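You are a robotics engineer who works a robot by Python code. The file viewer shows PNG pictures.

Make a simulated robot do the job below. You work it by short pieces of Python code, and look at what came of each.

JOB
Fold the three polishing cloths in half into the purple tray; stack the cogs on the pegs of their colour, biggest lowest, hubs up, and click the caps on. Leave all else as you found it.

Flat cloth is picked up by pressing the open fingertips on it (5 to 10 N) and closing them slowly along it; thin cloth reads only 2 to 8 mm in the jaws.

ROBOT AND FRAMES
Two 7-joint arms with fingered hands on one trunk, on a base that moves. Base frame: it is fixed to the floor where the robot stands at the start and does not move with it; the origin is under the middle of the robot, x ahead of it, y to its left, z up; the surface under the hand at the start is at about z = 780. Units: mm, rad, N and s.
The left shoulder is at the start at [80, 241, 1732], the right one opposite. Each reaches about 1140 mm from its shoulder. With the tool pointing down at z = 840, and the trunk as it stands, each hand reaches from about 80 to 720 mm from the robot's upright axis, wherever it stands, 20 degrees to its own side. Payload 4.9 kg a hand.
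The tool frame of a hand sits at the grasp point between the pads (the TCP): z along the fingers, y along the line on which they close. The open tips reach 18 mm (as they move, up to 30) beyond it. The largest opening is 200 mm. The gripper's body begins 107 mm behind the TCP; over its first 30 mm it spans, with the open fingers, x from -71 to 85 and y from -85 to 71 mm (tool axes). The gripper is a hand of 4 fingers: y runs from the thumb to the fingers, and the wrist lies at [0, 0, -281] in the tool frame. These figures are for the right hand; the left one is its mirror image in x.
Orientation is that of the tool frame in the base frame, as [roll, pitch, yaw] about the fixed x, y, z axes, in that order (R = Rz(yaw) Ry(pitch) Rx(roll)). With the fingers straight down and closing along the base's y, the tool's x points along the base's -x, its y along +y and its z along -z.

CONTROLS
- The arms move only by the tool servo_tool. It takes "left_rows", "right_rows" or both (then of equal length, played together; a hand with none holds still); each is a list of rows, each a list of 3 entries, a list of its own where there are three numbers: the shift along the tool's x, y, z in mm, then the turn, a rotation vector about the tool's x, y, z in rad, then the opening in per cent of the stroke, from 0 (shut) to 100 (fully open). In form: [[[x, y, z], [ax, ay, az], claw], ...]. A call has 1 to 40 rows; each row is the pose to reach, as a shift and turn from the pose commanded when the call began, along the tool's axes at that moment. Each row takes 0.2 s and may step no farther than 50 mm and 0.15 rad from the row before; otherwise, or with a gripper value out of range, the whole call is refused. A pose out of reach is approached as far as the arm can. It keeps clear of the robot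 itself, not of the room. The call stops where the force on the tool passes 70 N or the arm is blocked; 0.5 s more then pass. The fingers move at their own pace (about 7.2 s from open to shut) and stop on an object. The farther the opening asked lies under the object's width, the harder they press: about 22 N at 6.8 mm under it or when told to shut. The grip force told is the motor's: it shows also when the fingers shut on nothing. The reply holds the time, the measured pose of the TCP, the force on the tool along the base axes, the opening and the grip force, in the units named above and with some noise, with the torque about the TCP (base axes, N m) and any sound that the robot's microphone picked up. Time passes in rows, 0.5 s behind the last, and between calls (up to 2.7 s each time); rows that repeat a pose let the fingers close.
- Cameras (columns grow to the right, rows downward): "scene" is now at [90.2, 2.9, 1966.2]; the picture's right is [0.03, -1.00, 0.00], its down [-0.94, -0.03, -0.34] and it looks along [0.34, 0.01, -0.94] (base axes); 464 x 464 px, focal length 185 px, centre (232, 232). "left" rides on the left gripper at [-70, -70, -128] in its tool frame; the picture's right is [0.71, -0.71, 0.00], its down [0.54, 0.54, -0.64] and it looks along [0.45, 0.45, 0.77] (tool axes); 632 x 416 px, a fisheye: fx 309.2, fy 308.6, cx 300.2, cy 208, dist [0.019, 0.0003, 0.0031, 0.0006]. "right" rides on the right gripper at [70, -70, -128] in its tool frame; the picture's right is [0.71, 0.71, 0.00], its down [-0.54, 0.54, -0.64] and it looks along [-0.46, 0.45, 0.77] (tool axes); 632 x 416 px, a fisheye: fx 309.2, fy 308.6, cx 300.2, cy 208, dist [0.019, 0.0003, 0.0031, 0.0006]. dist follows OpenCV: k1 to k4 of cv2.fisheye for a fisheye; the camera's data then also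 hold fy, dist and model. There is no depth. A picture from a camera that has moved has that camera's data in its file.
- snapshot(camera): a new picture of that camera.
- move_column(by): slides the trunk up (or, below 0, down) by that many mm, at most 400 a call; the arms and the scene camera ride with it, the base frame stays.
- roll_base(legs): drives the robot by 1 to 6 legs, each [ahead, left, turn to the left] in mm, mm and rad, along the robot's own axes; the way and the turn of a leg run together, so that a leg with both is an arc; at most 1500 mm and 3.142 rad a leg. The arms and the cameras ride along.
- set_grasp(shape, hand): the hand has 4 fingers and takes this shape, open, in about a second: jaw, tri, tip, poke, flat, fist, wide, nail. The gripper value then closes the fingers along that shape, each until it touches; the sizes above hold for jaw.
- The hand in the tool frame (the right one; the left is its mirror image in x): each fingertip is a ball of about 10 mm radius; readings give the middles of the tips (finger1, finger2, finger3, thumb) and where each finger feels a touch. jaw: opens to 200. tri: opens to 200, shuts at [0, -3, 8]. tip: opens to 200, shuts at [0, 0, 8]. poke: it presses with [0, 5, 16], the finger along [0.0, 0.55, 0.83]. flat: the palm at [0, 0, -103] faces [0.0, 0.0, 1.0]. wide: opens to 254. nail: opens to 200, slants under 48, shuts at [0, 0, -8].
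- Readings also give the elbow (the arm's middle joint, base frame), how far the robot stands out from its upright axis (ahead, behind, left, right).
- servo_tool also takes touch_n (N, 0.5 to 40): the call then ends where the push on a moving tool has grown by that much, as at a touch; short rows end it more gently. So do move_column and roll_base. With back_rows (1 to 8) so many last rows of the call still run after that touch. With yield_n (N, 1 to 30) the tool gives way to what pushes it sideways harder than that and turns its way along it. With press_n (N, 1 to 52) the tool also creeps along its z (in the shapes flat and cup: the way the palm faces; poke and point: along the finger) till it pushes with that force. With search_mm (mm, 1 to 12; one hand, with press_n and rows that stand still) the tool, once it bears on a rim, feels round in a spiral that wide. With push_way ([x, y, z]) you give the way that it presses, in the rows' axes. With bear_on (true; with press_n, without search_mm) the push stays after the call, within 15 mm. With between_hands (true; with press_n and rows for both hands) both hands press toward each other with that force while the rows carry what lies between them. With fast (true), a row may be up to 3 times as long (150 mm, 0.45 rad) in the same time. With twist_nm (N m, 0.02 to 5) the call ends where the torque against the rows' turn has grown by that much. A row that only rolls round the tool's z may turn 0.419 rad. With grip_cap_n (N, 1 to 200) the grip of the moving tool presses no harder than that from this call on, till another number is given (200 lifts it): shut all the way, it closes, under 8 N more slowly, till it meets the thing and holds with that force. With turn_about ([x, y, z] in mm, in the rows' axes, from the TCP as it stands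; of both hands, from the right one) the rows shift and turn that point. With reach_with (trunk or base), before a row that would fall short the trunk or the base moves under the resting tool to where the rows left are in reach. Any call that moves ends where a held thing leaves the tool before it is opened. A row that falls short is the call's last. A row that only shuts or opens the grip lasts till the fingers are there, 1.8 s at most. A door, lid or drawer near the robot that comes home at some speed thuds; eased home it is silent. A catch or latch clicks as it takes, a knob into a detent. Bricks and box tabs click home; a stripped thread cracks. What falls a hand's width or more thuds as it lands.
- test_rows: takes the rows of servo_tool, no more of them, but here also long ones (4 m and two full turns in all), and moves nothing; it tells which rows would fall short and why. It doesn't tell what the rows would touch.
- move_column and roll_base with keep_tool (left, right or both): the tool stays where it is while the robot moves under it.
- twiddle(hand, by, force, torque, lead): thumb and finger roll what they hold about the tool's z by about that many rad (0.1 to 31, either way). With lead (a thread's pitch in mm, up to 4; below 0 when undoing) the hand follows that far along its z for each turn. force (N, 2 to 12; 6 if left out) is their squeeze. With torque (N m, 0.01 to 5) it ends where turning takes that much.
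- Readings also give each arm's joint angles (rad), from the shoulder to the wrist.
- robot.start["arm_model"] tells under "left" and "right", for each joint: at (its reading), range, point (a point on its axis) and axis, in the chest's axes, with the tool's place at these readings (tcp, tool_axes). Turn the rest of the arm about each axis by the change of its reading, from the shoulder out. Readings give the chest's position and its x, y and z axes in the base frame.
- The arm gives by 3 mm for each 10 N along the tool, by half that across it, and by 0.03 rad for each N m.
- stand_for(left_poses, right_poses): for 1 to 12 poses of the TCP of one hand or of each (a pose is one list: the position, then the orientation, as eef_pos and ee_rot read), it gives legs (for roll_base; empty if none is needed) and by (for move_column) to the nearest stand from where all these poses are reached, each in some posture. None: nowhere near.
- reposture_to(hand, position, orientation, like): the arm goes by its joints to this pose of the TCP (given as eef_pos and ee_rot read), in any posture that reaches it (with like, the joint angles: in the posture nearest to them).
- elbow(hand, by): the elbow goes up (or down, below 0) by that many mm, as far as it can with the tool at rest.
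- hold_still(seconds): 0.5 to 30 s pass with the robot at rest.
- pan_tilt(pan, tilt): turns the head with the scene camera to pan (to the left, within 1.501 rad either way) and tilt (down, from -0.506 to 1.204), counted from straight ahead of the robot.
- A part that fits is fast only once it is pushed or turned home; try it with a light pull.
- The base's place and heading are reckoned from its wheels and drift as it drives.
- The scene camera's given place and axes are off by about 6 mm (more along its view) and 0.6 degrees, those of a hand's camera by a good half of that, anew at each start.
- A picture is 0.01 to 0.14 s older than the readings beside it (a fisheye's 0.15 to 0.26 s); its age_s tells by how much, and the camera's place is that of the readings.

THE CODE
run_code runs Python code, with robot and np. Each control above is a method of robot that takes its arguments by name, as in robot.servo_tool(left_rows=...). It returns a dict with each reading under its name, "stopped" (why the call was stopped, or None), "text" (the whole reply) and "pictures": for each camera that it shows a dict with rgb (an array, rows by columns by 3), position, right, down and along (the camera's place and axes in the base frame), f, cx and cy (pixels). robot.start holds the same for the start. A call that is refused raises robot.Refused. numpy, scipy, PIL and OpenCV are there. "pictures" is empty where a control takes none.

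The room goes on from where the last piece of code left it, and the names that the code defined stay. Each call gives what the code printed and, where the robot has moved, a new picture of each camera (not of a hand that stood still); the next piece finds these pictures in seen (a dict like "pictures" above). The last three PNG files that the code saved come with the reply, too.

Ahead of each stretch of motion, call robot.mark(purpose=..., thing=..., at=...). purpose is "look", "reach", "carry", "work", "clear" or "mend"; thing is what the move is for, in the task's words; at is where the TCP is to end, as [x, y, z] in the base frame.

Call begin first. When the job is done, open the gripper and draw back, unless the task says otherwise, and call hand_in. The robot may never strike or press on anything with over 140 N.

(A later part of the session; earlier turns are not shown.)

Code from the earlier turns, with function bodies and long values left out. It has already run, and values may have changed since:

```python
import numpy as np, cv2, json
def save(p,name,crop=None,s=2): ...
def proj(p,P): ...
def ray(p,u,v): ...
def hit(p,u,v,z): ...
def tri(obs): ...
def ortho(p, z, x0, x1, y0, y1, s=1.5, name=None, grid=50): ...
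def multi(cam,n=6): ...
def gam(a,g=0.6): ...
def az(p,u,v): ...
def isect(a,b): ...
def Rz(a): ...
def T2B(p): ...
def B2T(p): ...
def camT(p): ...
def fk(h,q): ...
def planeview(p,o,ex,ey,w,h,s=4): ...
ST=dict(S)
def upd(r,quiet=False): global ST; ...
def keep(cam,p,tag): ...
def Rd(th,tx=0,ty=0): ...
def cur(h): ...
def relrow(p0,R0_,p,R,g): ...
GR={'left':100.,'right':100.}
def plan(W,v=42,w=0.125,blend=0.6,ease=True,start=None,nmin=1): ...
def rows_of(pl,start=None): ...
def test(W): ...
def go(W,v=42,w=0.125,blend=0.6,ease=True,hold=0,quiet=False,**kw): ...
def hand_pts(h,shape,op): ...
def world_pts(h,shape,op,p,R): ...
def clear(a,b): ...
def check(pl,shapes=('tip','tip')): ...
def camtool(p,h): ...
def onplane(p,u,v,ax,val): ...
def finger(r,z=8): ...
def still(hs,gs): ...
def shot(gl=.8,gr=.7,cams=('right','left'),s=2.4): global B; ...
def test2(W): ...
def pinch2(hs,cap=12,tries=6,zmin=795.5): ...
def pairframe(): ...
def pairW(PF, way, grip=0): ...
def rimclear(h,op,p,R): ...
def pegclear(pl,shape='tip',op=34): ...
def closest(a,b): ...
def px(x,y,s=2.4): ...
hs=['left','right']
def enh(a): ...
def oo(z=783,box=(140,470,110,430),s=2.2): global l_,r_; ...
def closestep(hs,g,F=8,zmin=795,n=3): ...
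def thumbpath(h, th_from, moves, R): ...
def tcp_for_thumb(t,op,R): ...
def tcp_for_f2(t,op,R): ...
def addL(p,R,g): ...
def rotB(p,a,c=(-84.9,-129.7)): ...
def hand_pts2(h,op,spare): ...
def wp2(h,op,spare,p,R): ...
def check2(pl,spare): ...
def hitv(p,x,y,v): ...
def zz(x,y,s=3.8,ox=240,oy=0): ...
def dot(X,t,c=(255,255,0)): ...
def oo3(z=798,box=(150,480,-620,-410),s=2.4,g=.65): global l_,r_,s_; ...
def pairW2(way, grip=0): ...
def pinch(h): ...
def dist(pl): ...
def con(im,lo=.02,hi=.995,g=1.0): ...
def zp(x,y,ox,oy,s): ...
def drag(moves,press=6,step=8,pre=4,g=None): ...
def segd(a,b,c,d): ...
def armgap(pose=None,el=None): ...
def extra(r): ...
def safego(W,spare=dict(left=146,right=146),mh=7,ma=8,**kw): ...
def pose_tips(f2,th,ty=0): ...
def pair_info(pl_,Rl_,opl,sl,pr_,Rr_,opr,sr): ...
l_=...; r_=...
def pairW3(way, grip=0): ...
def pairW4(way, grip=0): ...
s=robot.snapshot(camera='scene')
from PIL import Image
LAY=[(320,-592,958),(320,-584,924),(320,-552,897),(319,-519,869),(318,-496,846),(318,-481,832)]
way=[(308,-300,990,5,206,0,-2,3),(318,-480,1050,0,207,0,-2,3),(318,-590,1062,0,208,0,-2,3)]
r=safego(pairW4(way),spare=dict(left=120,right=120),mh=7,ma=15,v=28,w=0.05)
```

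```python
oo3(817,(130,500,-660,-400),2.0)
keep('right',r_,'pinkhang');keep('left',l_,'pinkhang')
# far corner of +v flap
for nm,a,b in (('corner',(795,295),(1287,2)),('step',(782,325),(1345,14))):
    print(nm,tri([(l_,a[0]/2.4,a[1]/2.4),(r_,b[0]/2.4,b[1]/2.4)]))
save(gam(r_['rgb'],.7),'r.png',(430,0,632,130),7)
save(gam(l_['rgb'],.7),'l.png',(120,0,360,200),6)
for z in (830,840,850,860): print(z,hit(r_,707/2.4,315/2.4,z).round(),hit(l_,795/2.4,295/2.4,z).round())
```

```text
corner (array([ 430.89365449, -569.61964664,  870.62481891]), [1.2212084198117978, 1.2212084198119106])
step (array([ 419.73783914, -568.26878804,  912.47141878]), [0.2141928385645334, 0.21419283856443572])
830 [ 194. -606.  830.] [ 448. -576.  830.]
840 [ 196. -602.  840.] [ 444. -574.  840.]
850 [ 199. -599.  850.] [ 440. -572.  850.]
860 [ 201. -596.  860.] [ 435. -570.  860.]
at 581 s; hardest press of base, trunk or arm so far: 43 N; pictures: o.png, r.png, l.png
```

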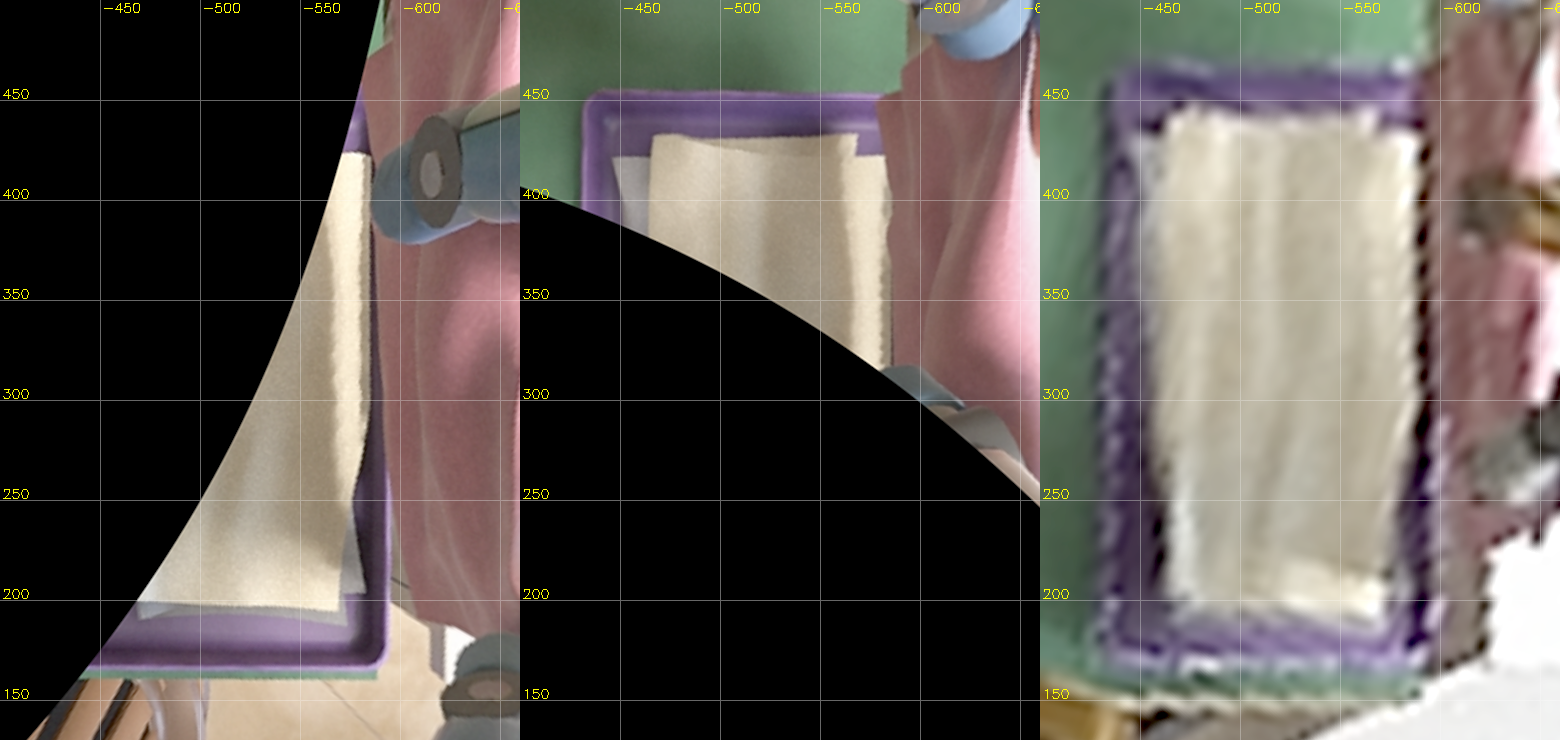

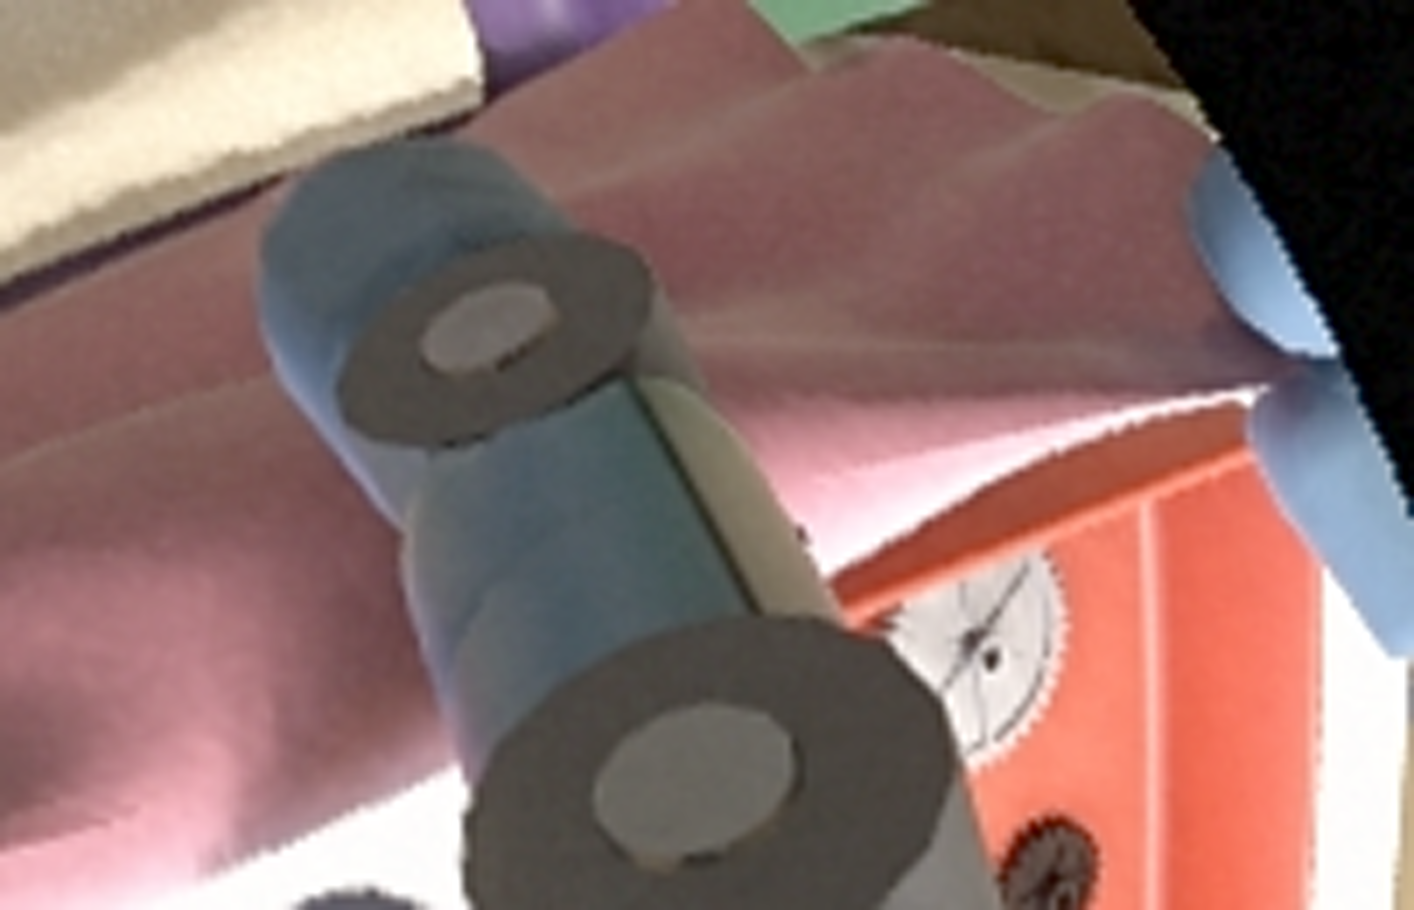

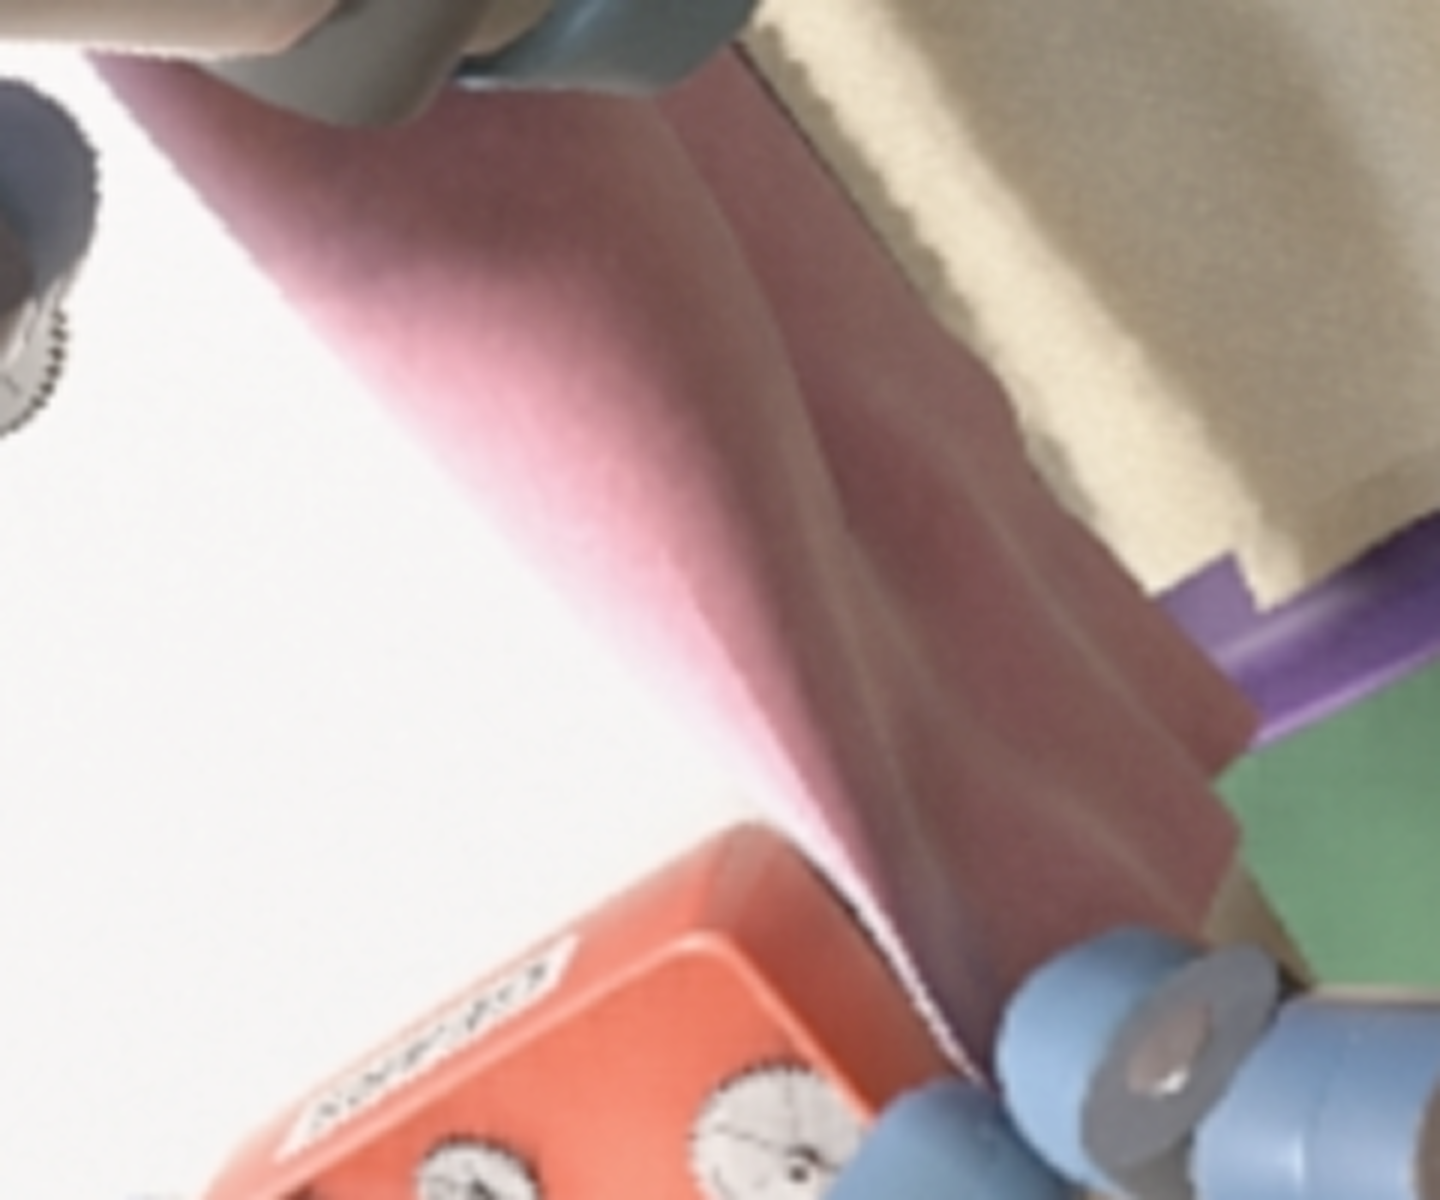

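```python
robot.mark(purpose='work',thing='fold pink polishing cloth into purple tray',at=T2B(np.array([421,-478,836.])).tolist())
way=[(316,-584,932,0,209,0,-2,3),(316,-556,902,0,210,0,-2,3),(316,-520,872,0,211,0,-2,3),(316,-500,853,0,211,0,-2,3)]
r=safego(pairW4(way),spare=dict(left=120,right=120),mh=7,ma=15,v=13,w=0.05)
print(pinch('left'),pinch('right'))
shot()
oo3(803,(130,500,-660,-400),2.0)
```

```text
rows 13 hands 18 arms 125 []
t=584.8 stopped=None
 left T[ 420.3 -495.7  856.5] F[-0.   0.6  1.8] open 5.8 grip 11.7
 right T[ 210.4 -500.4  856. ] F[-0.2 -1.9  0.5] open 5.4 grip 12.2
[] armgap 124
[ 421.29814971 -500.65794869  852.68584871] [ 210.425656   -500.30346915  852.00122457]
at 598 s; hardest press of base, trunk or arm so far: 43 N; pictures: scene, right, left, r.png, l.png, o.png
```

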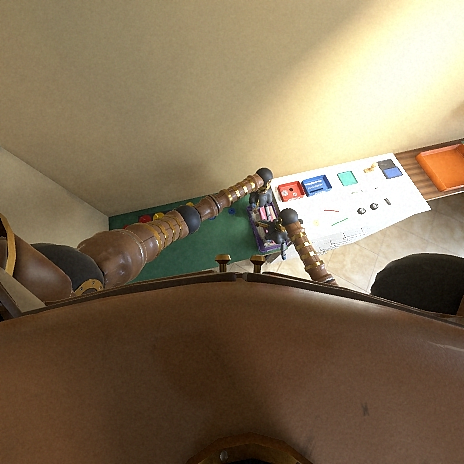

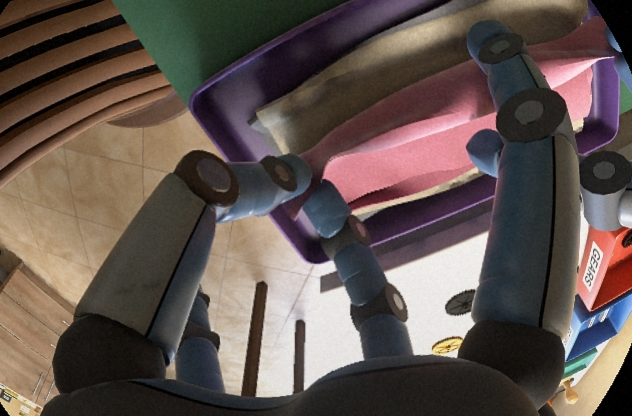

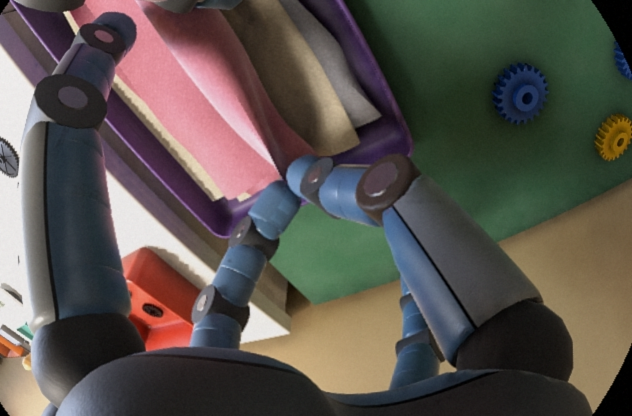

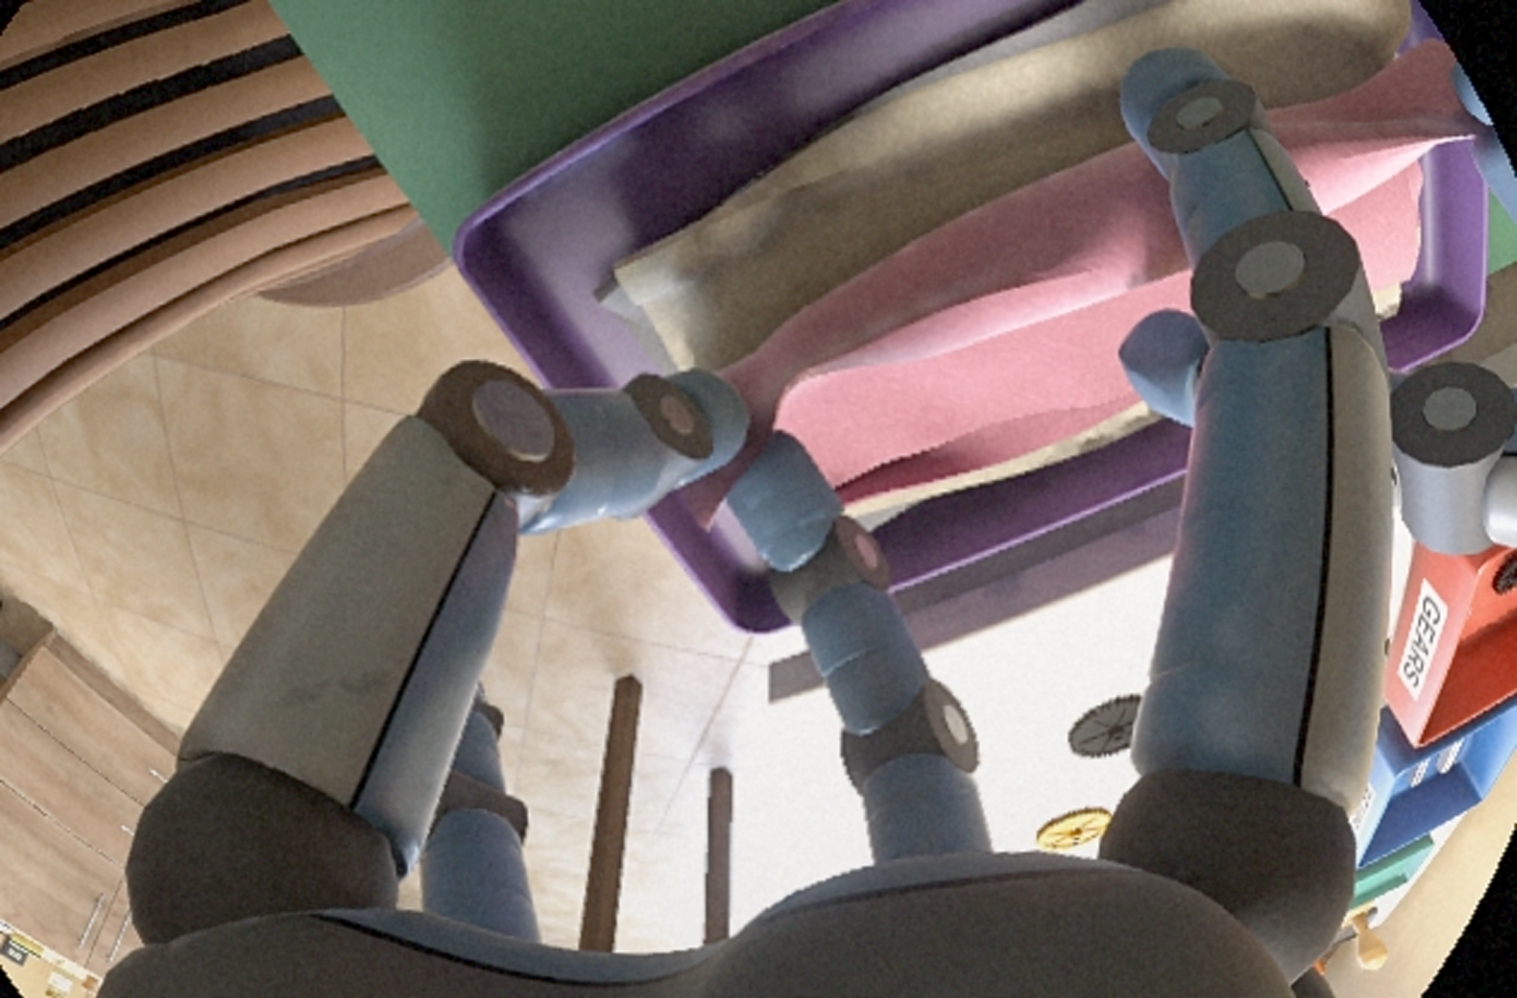

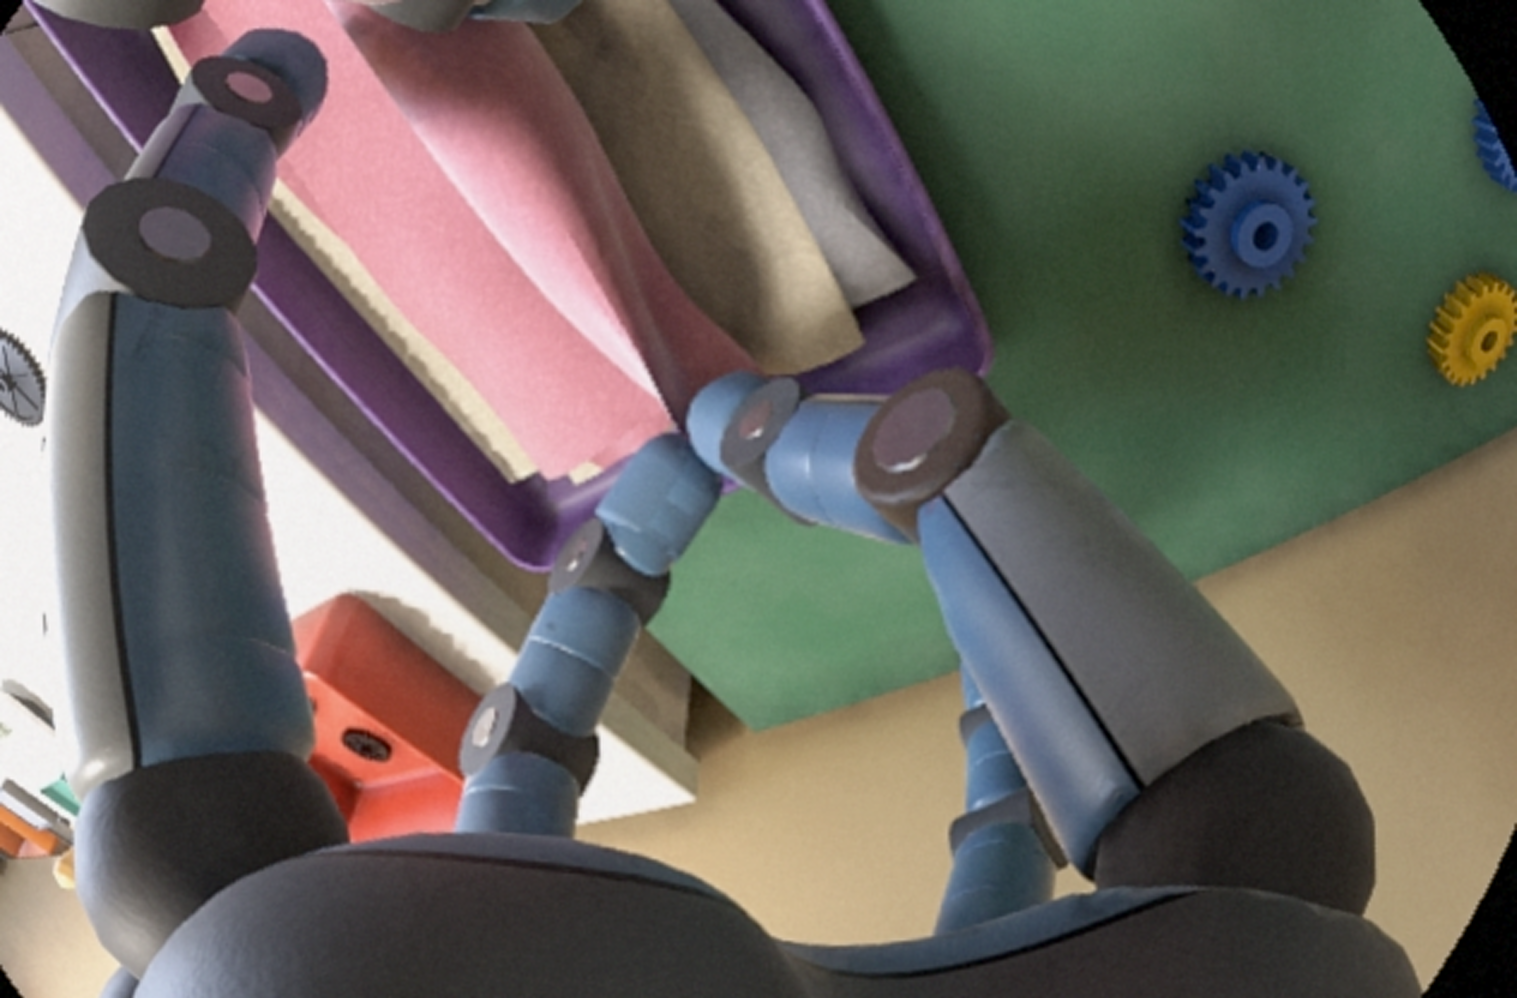

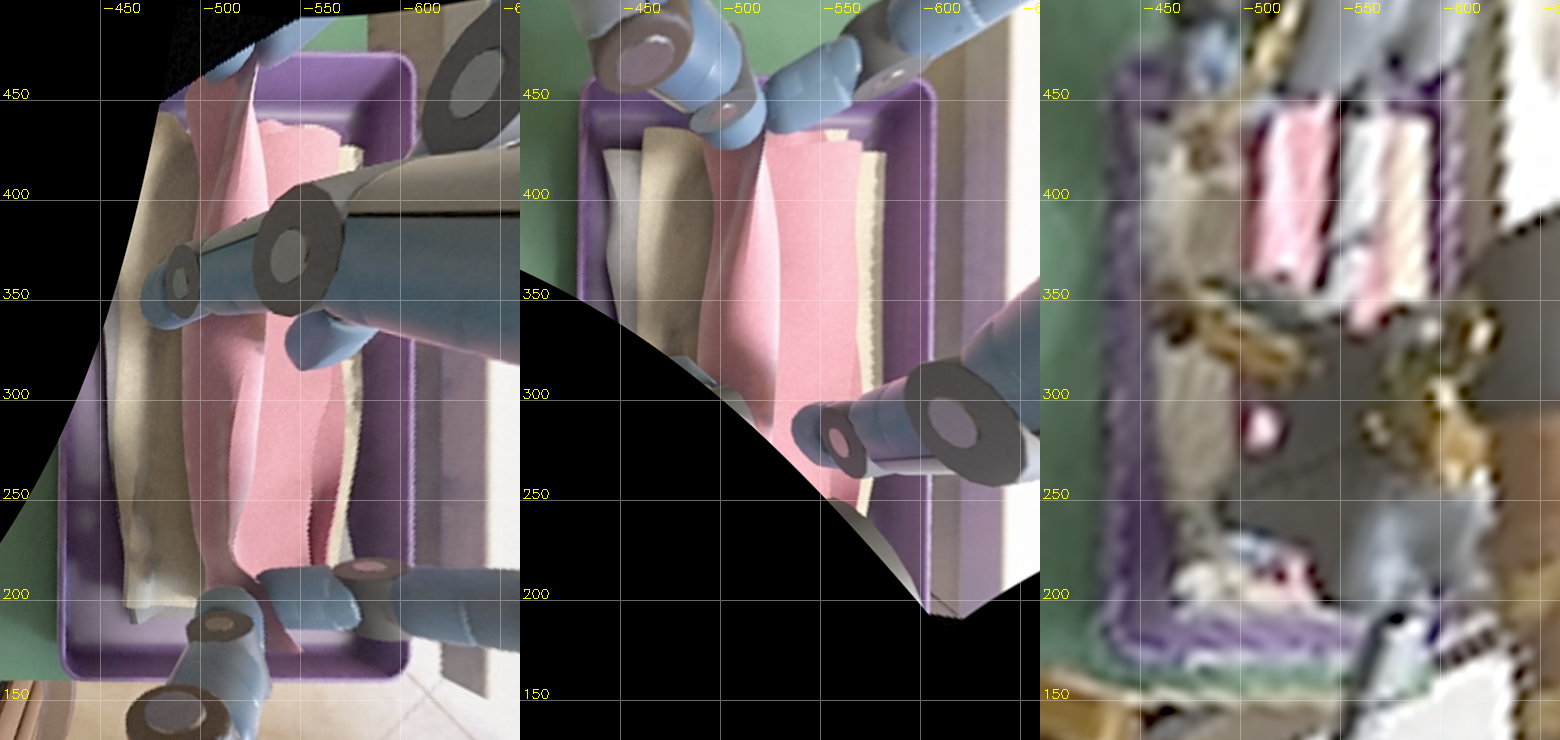

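```python
way=[(316,-486,841,0,212,0,-2,3),(316,-474,833,0,212,0,-2,3)]
r=safego(pairW4(way),spare=dict(left=120,right=120),mh=7,ma=15,v=9,w=0.05)
print(pinch('left'),pinch('right'))
shot()
oo3(803,(130,500,-620,-400),2.3)
```

```text
rows 5 hands 20 arms 123 []
t=603.8 stopped=None
 left T[ 421.1 -468.2  836.7] F[0.5 0.1 1.2] open 5.8 grip 12.0
 right T[ 210.4 -474.   836.3] F[ 0.3 -3.2  0.2] open 5.4 grip 11.9
[] armgap 123
[ 422.02055964 -473.1520024   832.86174148] [ 210.45188526 -473.8757723   832.30025622]
at 617 s; hardest press of base, trunk or arm so far: 43 N; pictures: scene, right, left, r.png, l.png, o.png
```

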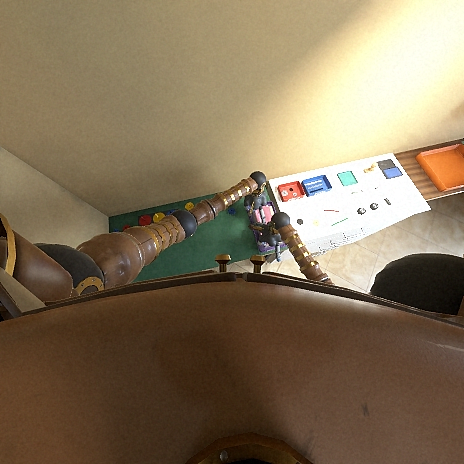

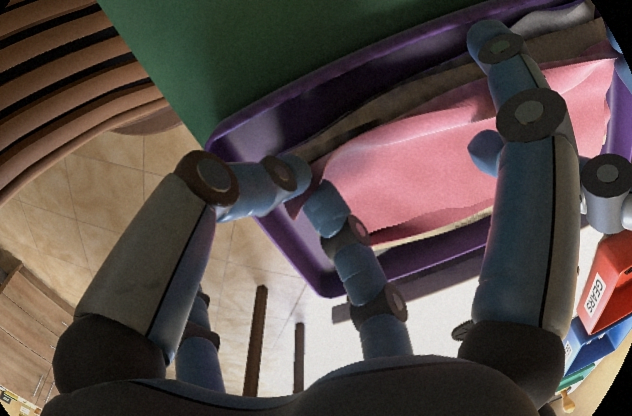

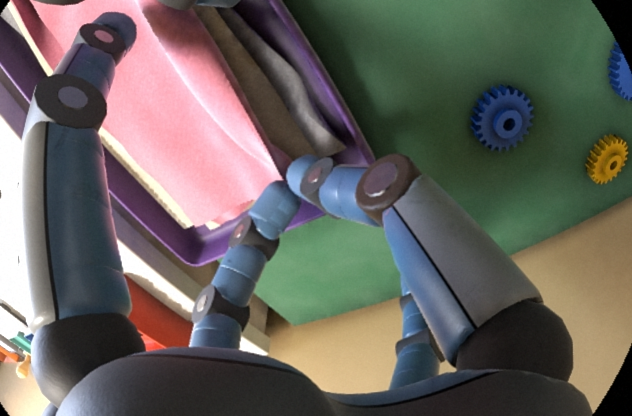

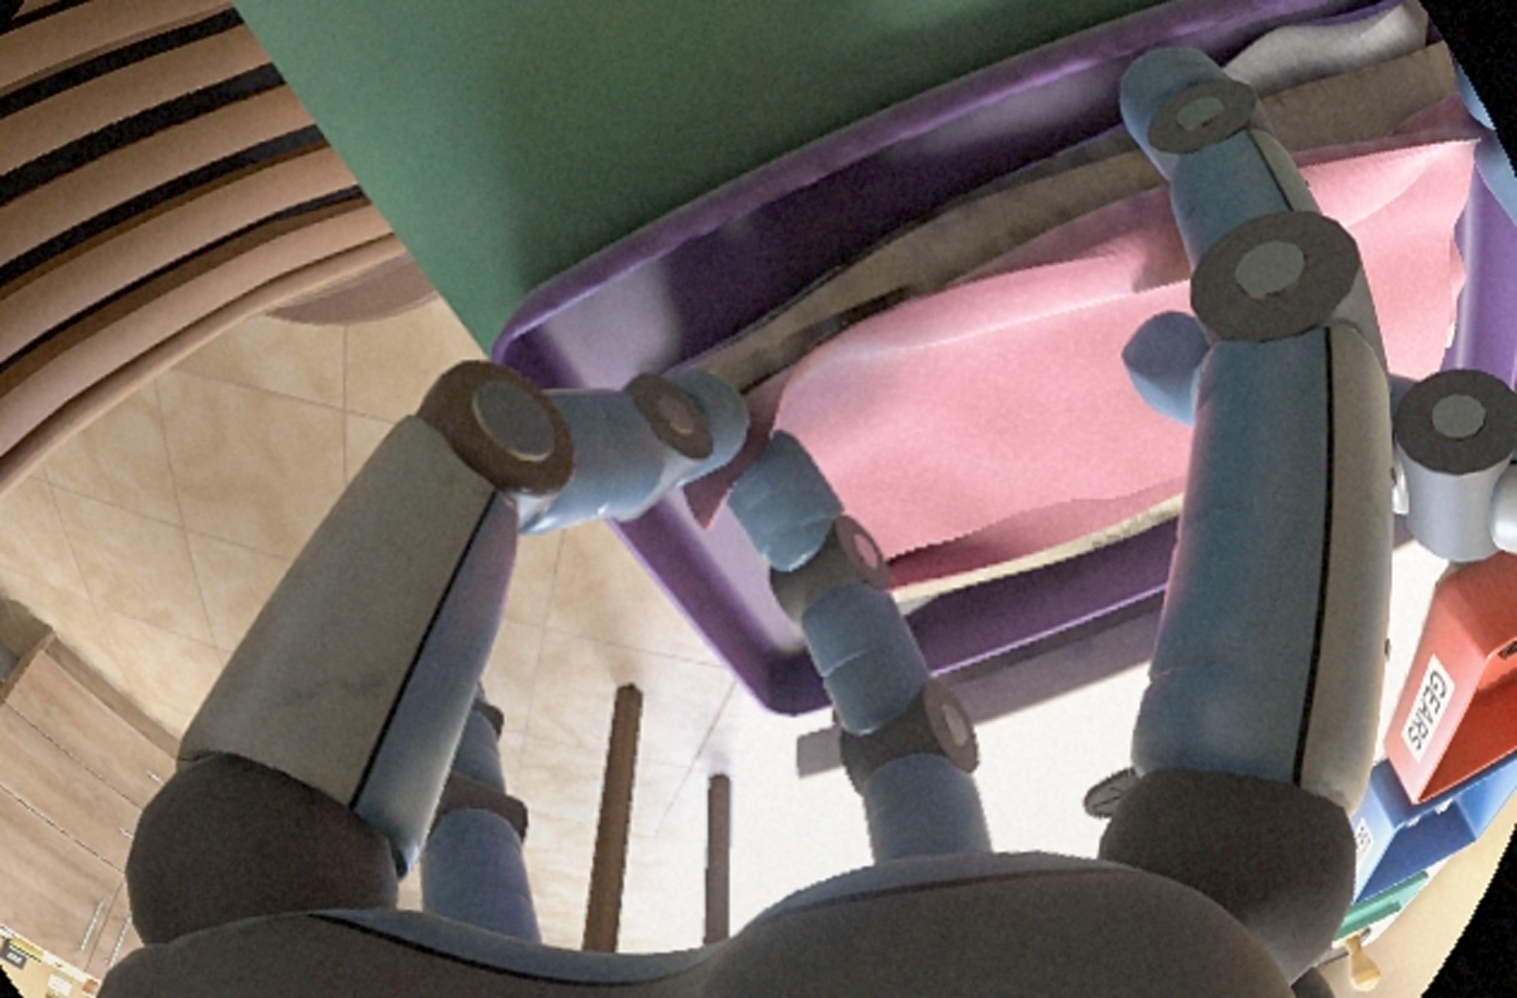

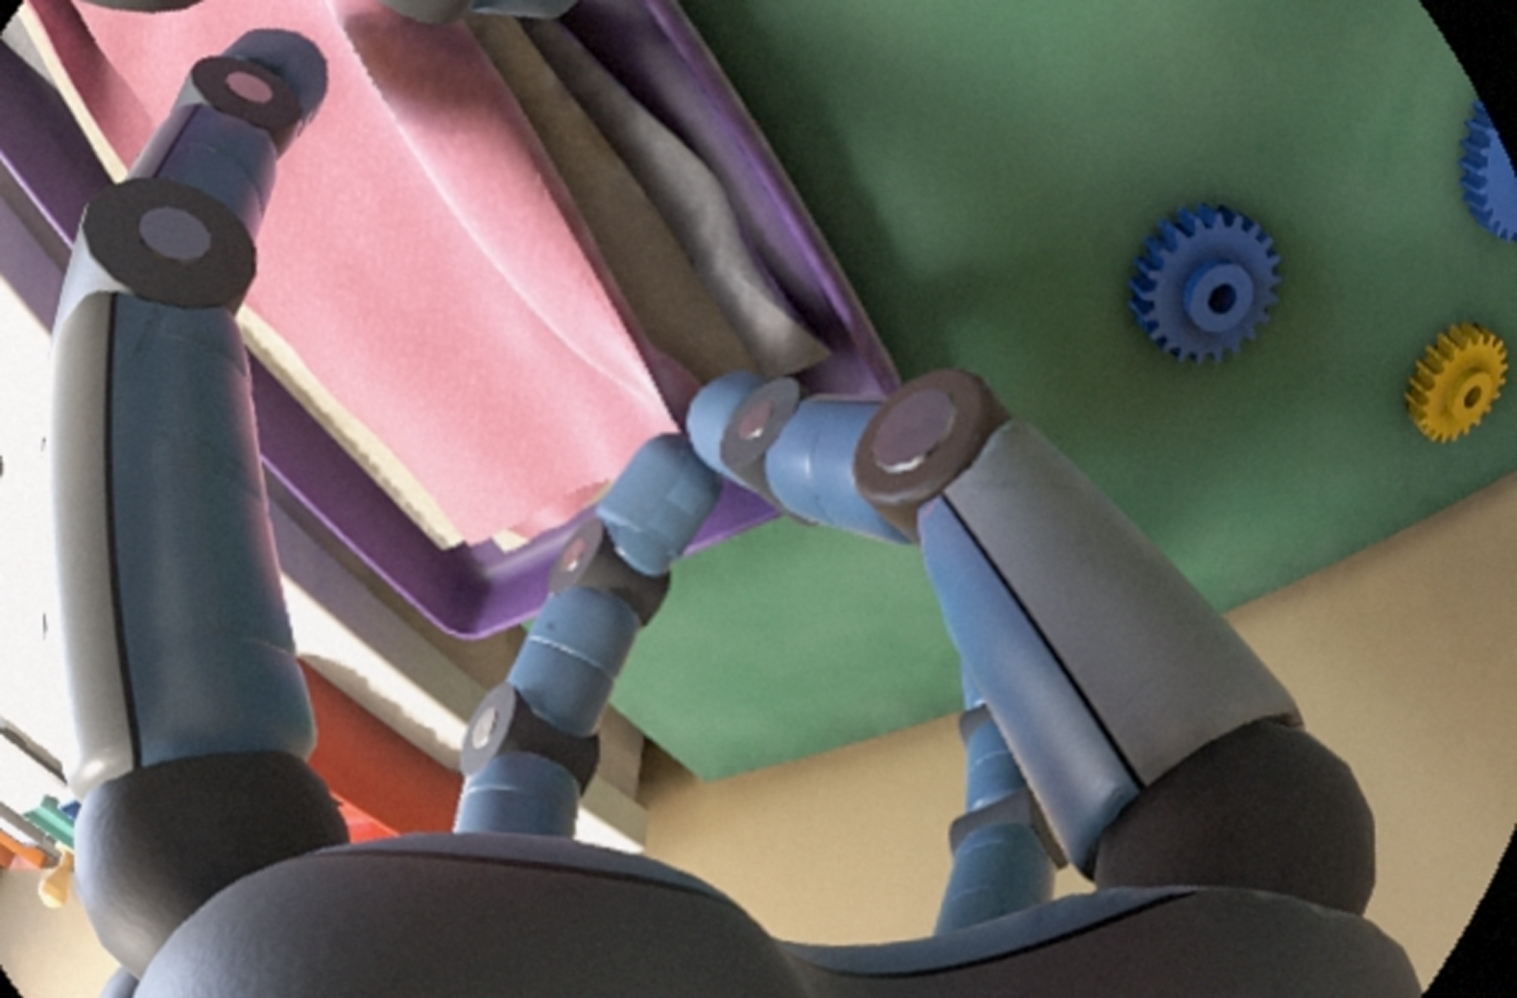

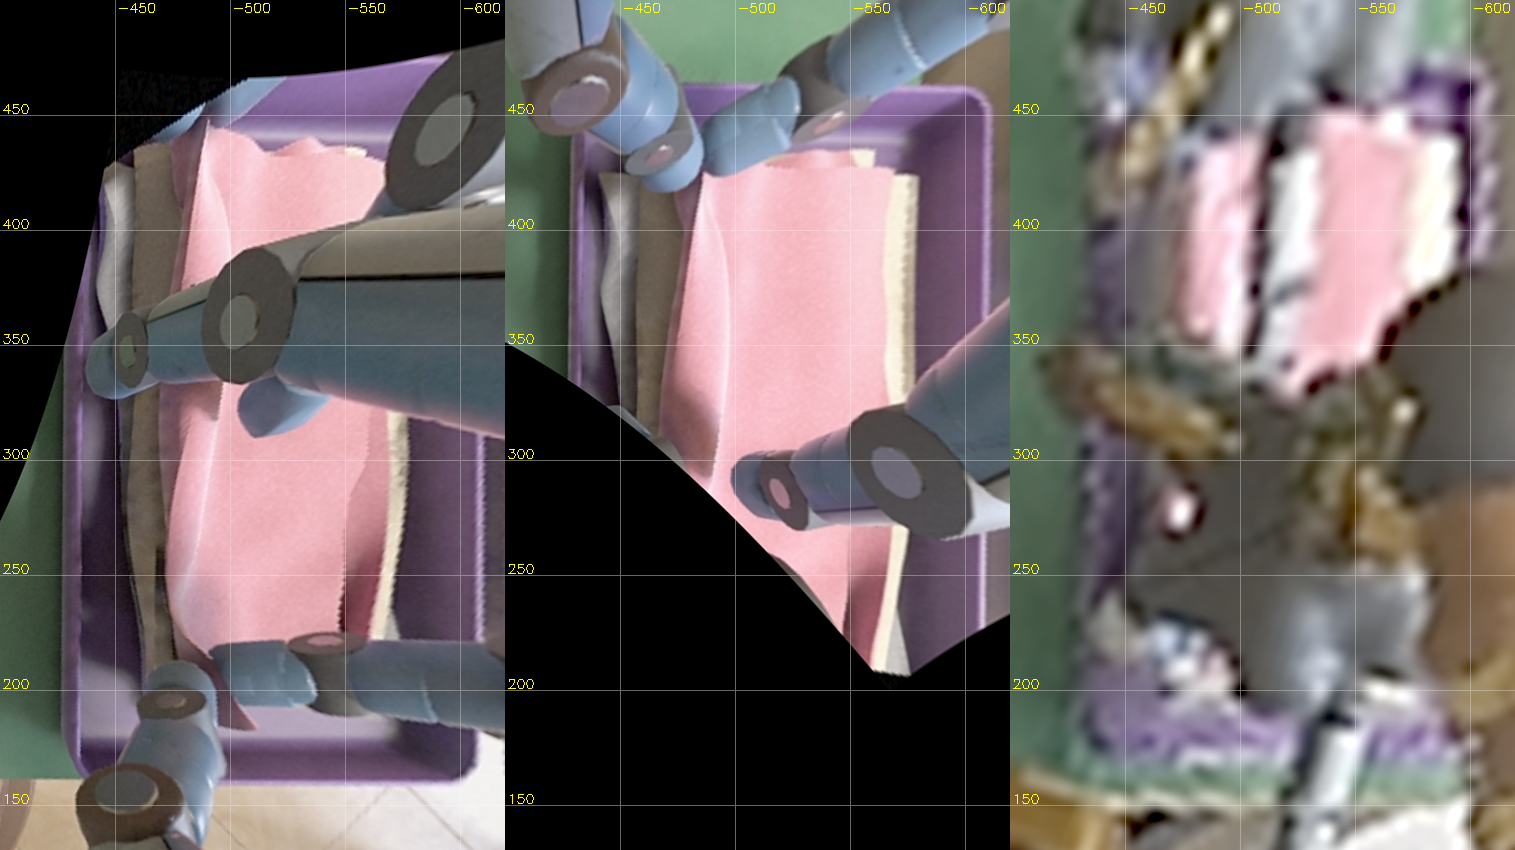

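```python
lat=[0,0,1,4,8,14,21,28,33,35]; up=[0,1,3,7,13,22,34,49,63,73]
pl={}
for h in hs:
    p,R=cur(h); pl[h]=[(p+[0,a,b],R,14) for a,b in zip(lat,up)]
print(check2(pl,dict(left=146,right=146)),check2(pl,dict(left=130,right=130)))
for op,sp in((6,120),(12,130),(18,146),(28,146)):
    print(op,sp,pair_info(*cur('left'),op,sp,*cur('right'),op,sp))
```

```text
[18, 18, 18, 18, 18, 18, 18, 18, 18, 18] [18, 18, 18, 18, 18, 18, 18, 18, 18, 18]
6 120 (21, np.int64(51), np.int64(8))
12 130 (18, np.int64(50), np.int64(6))
18 146 (18, np.int64(50), np.int64(6))
28 146 (18, np.int64(50), np.int64(6))
at 617 s; hardest press of base, trunk or arm so far: 43 N; pictures: none, as the robot has not moved
```

```python
robot.mark(purpose='clear',thing='pink polishing cloth',at=T2B(cur('left')[0]+[0,35,73]).tolist())
r=upd(robot.servo_tool(**rows_of(pl))); extra(r); GR.update(left=14,right=14)
shot()
oo3(805,(130,500,-620,-400),2.3)
```

```text
t=621.0 stopped=None
 left T[ 420.5 -433.2  909.7] F[0.9 0.  2.1] open 27.9 grip 0.0
 right T[ 209.5 -438.6  909.5] F[ 0.3 -0.4 -1.1] open 28.2 grip 0.2
[] armgap 122
at 621 s; hardest press of base, trunk or arm so far: 43 N; pictures: scene, right, left, r.png, l.png, o.png
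```

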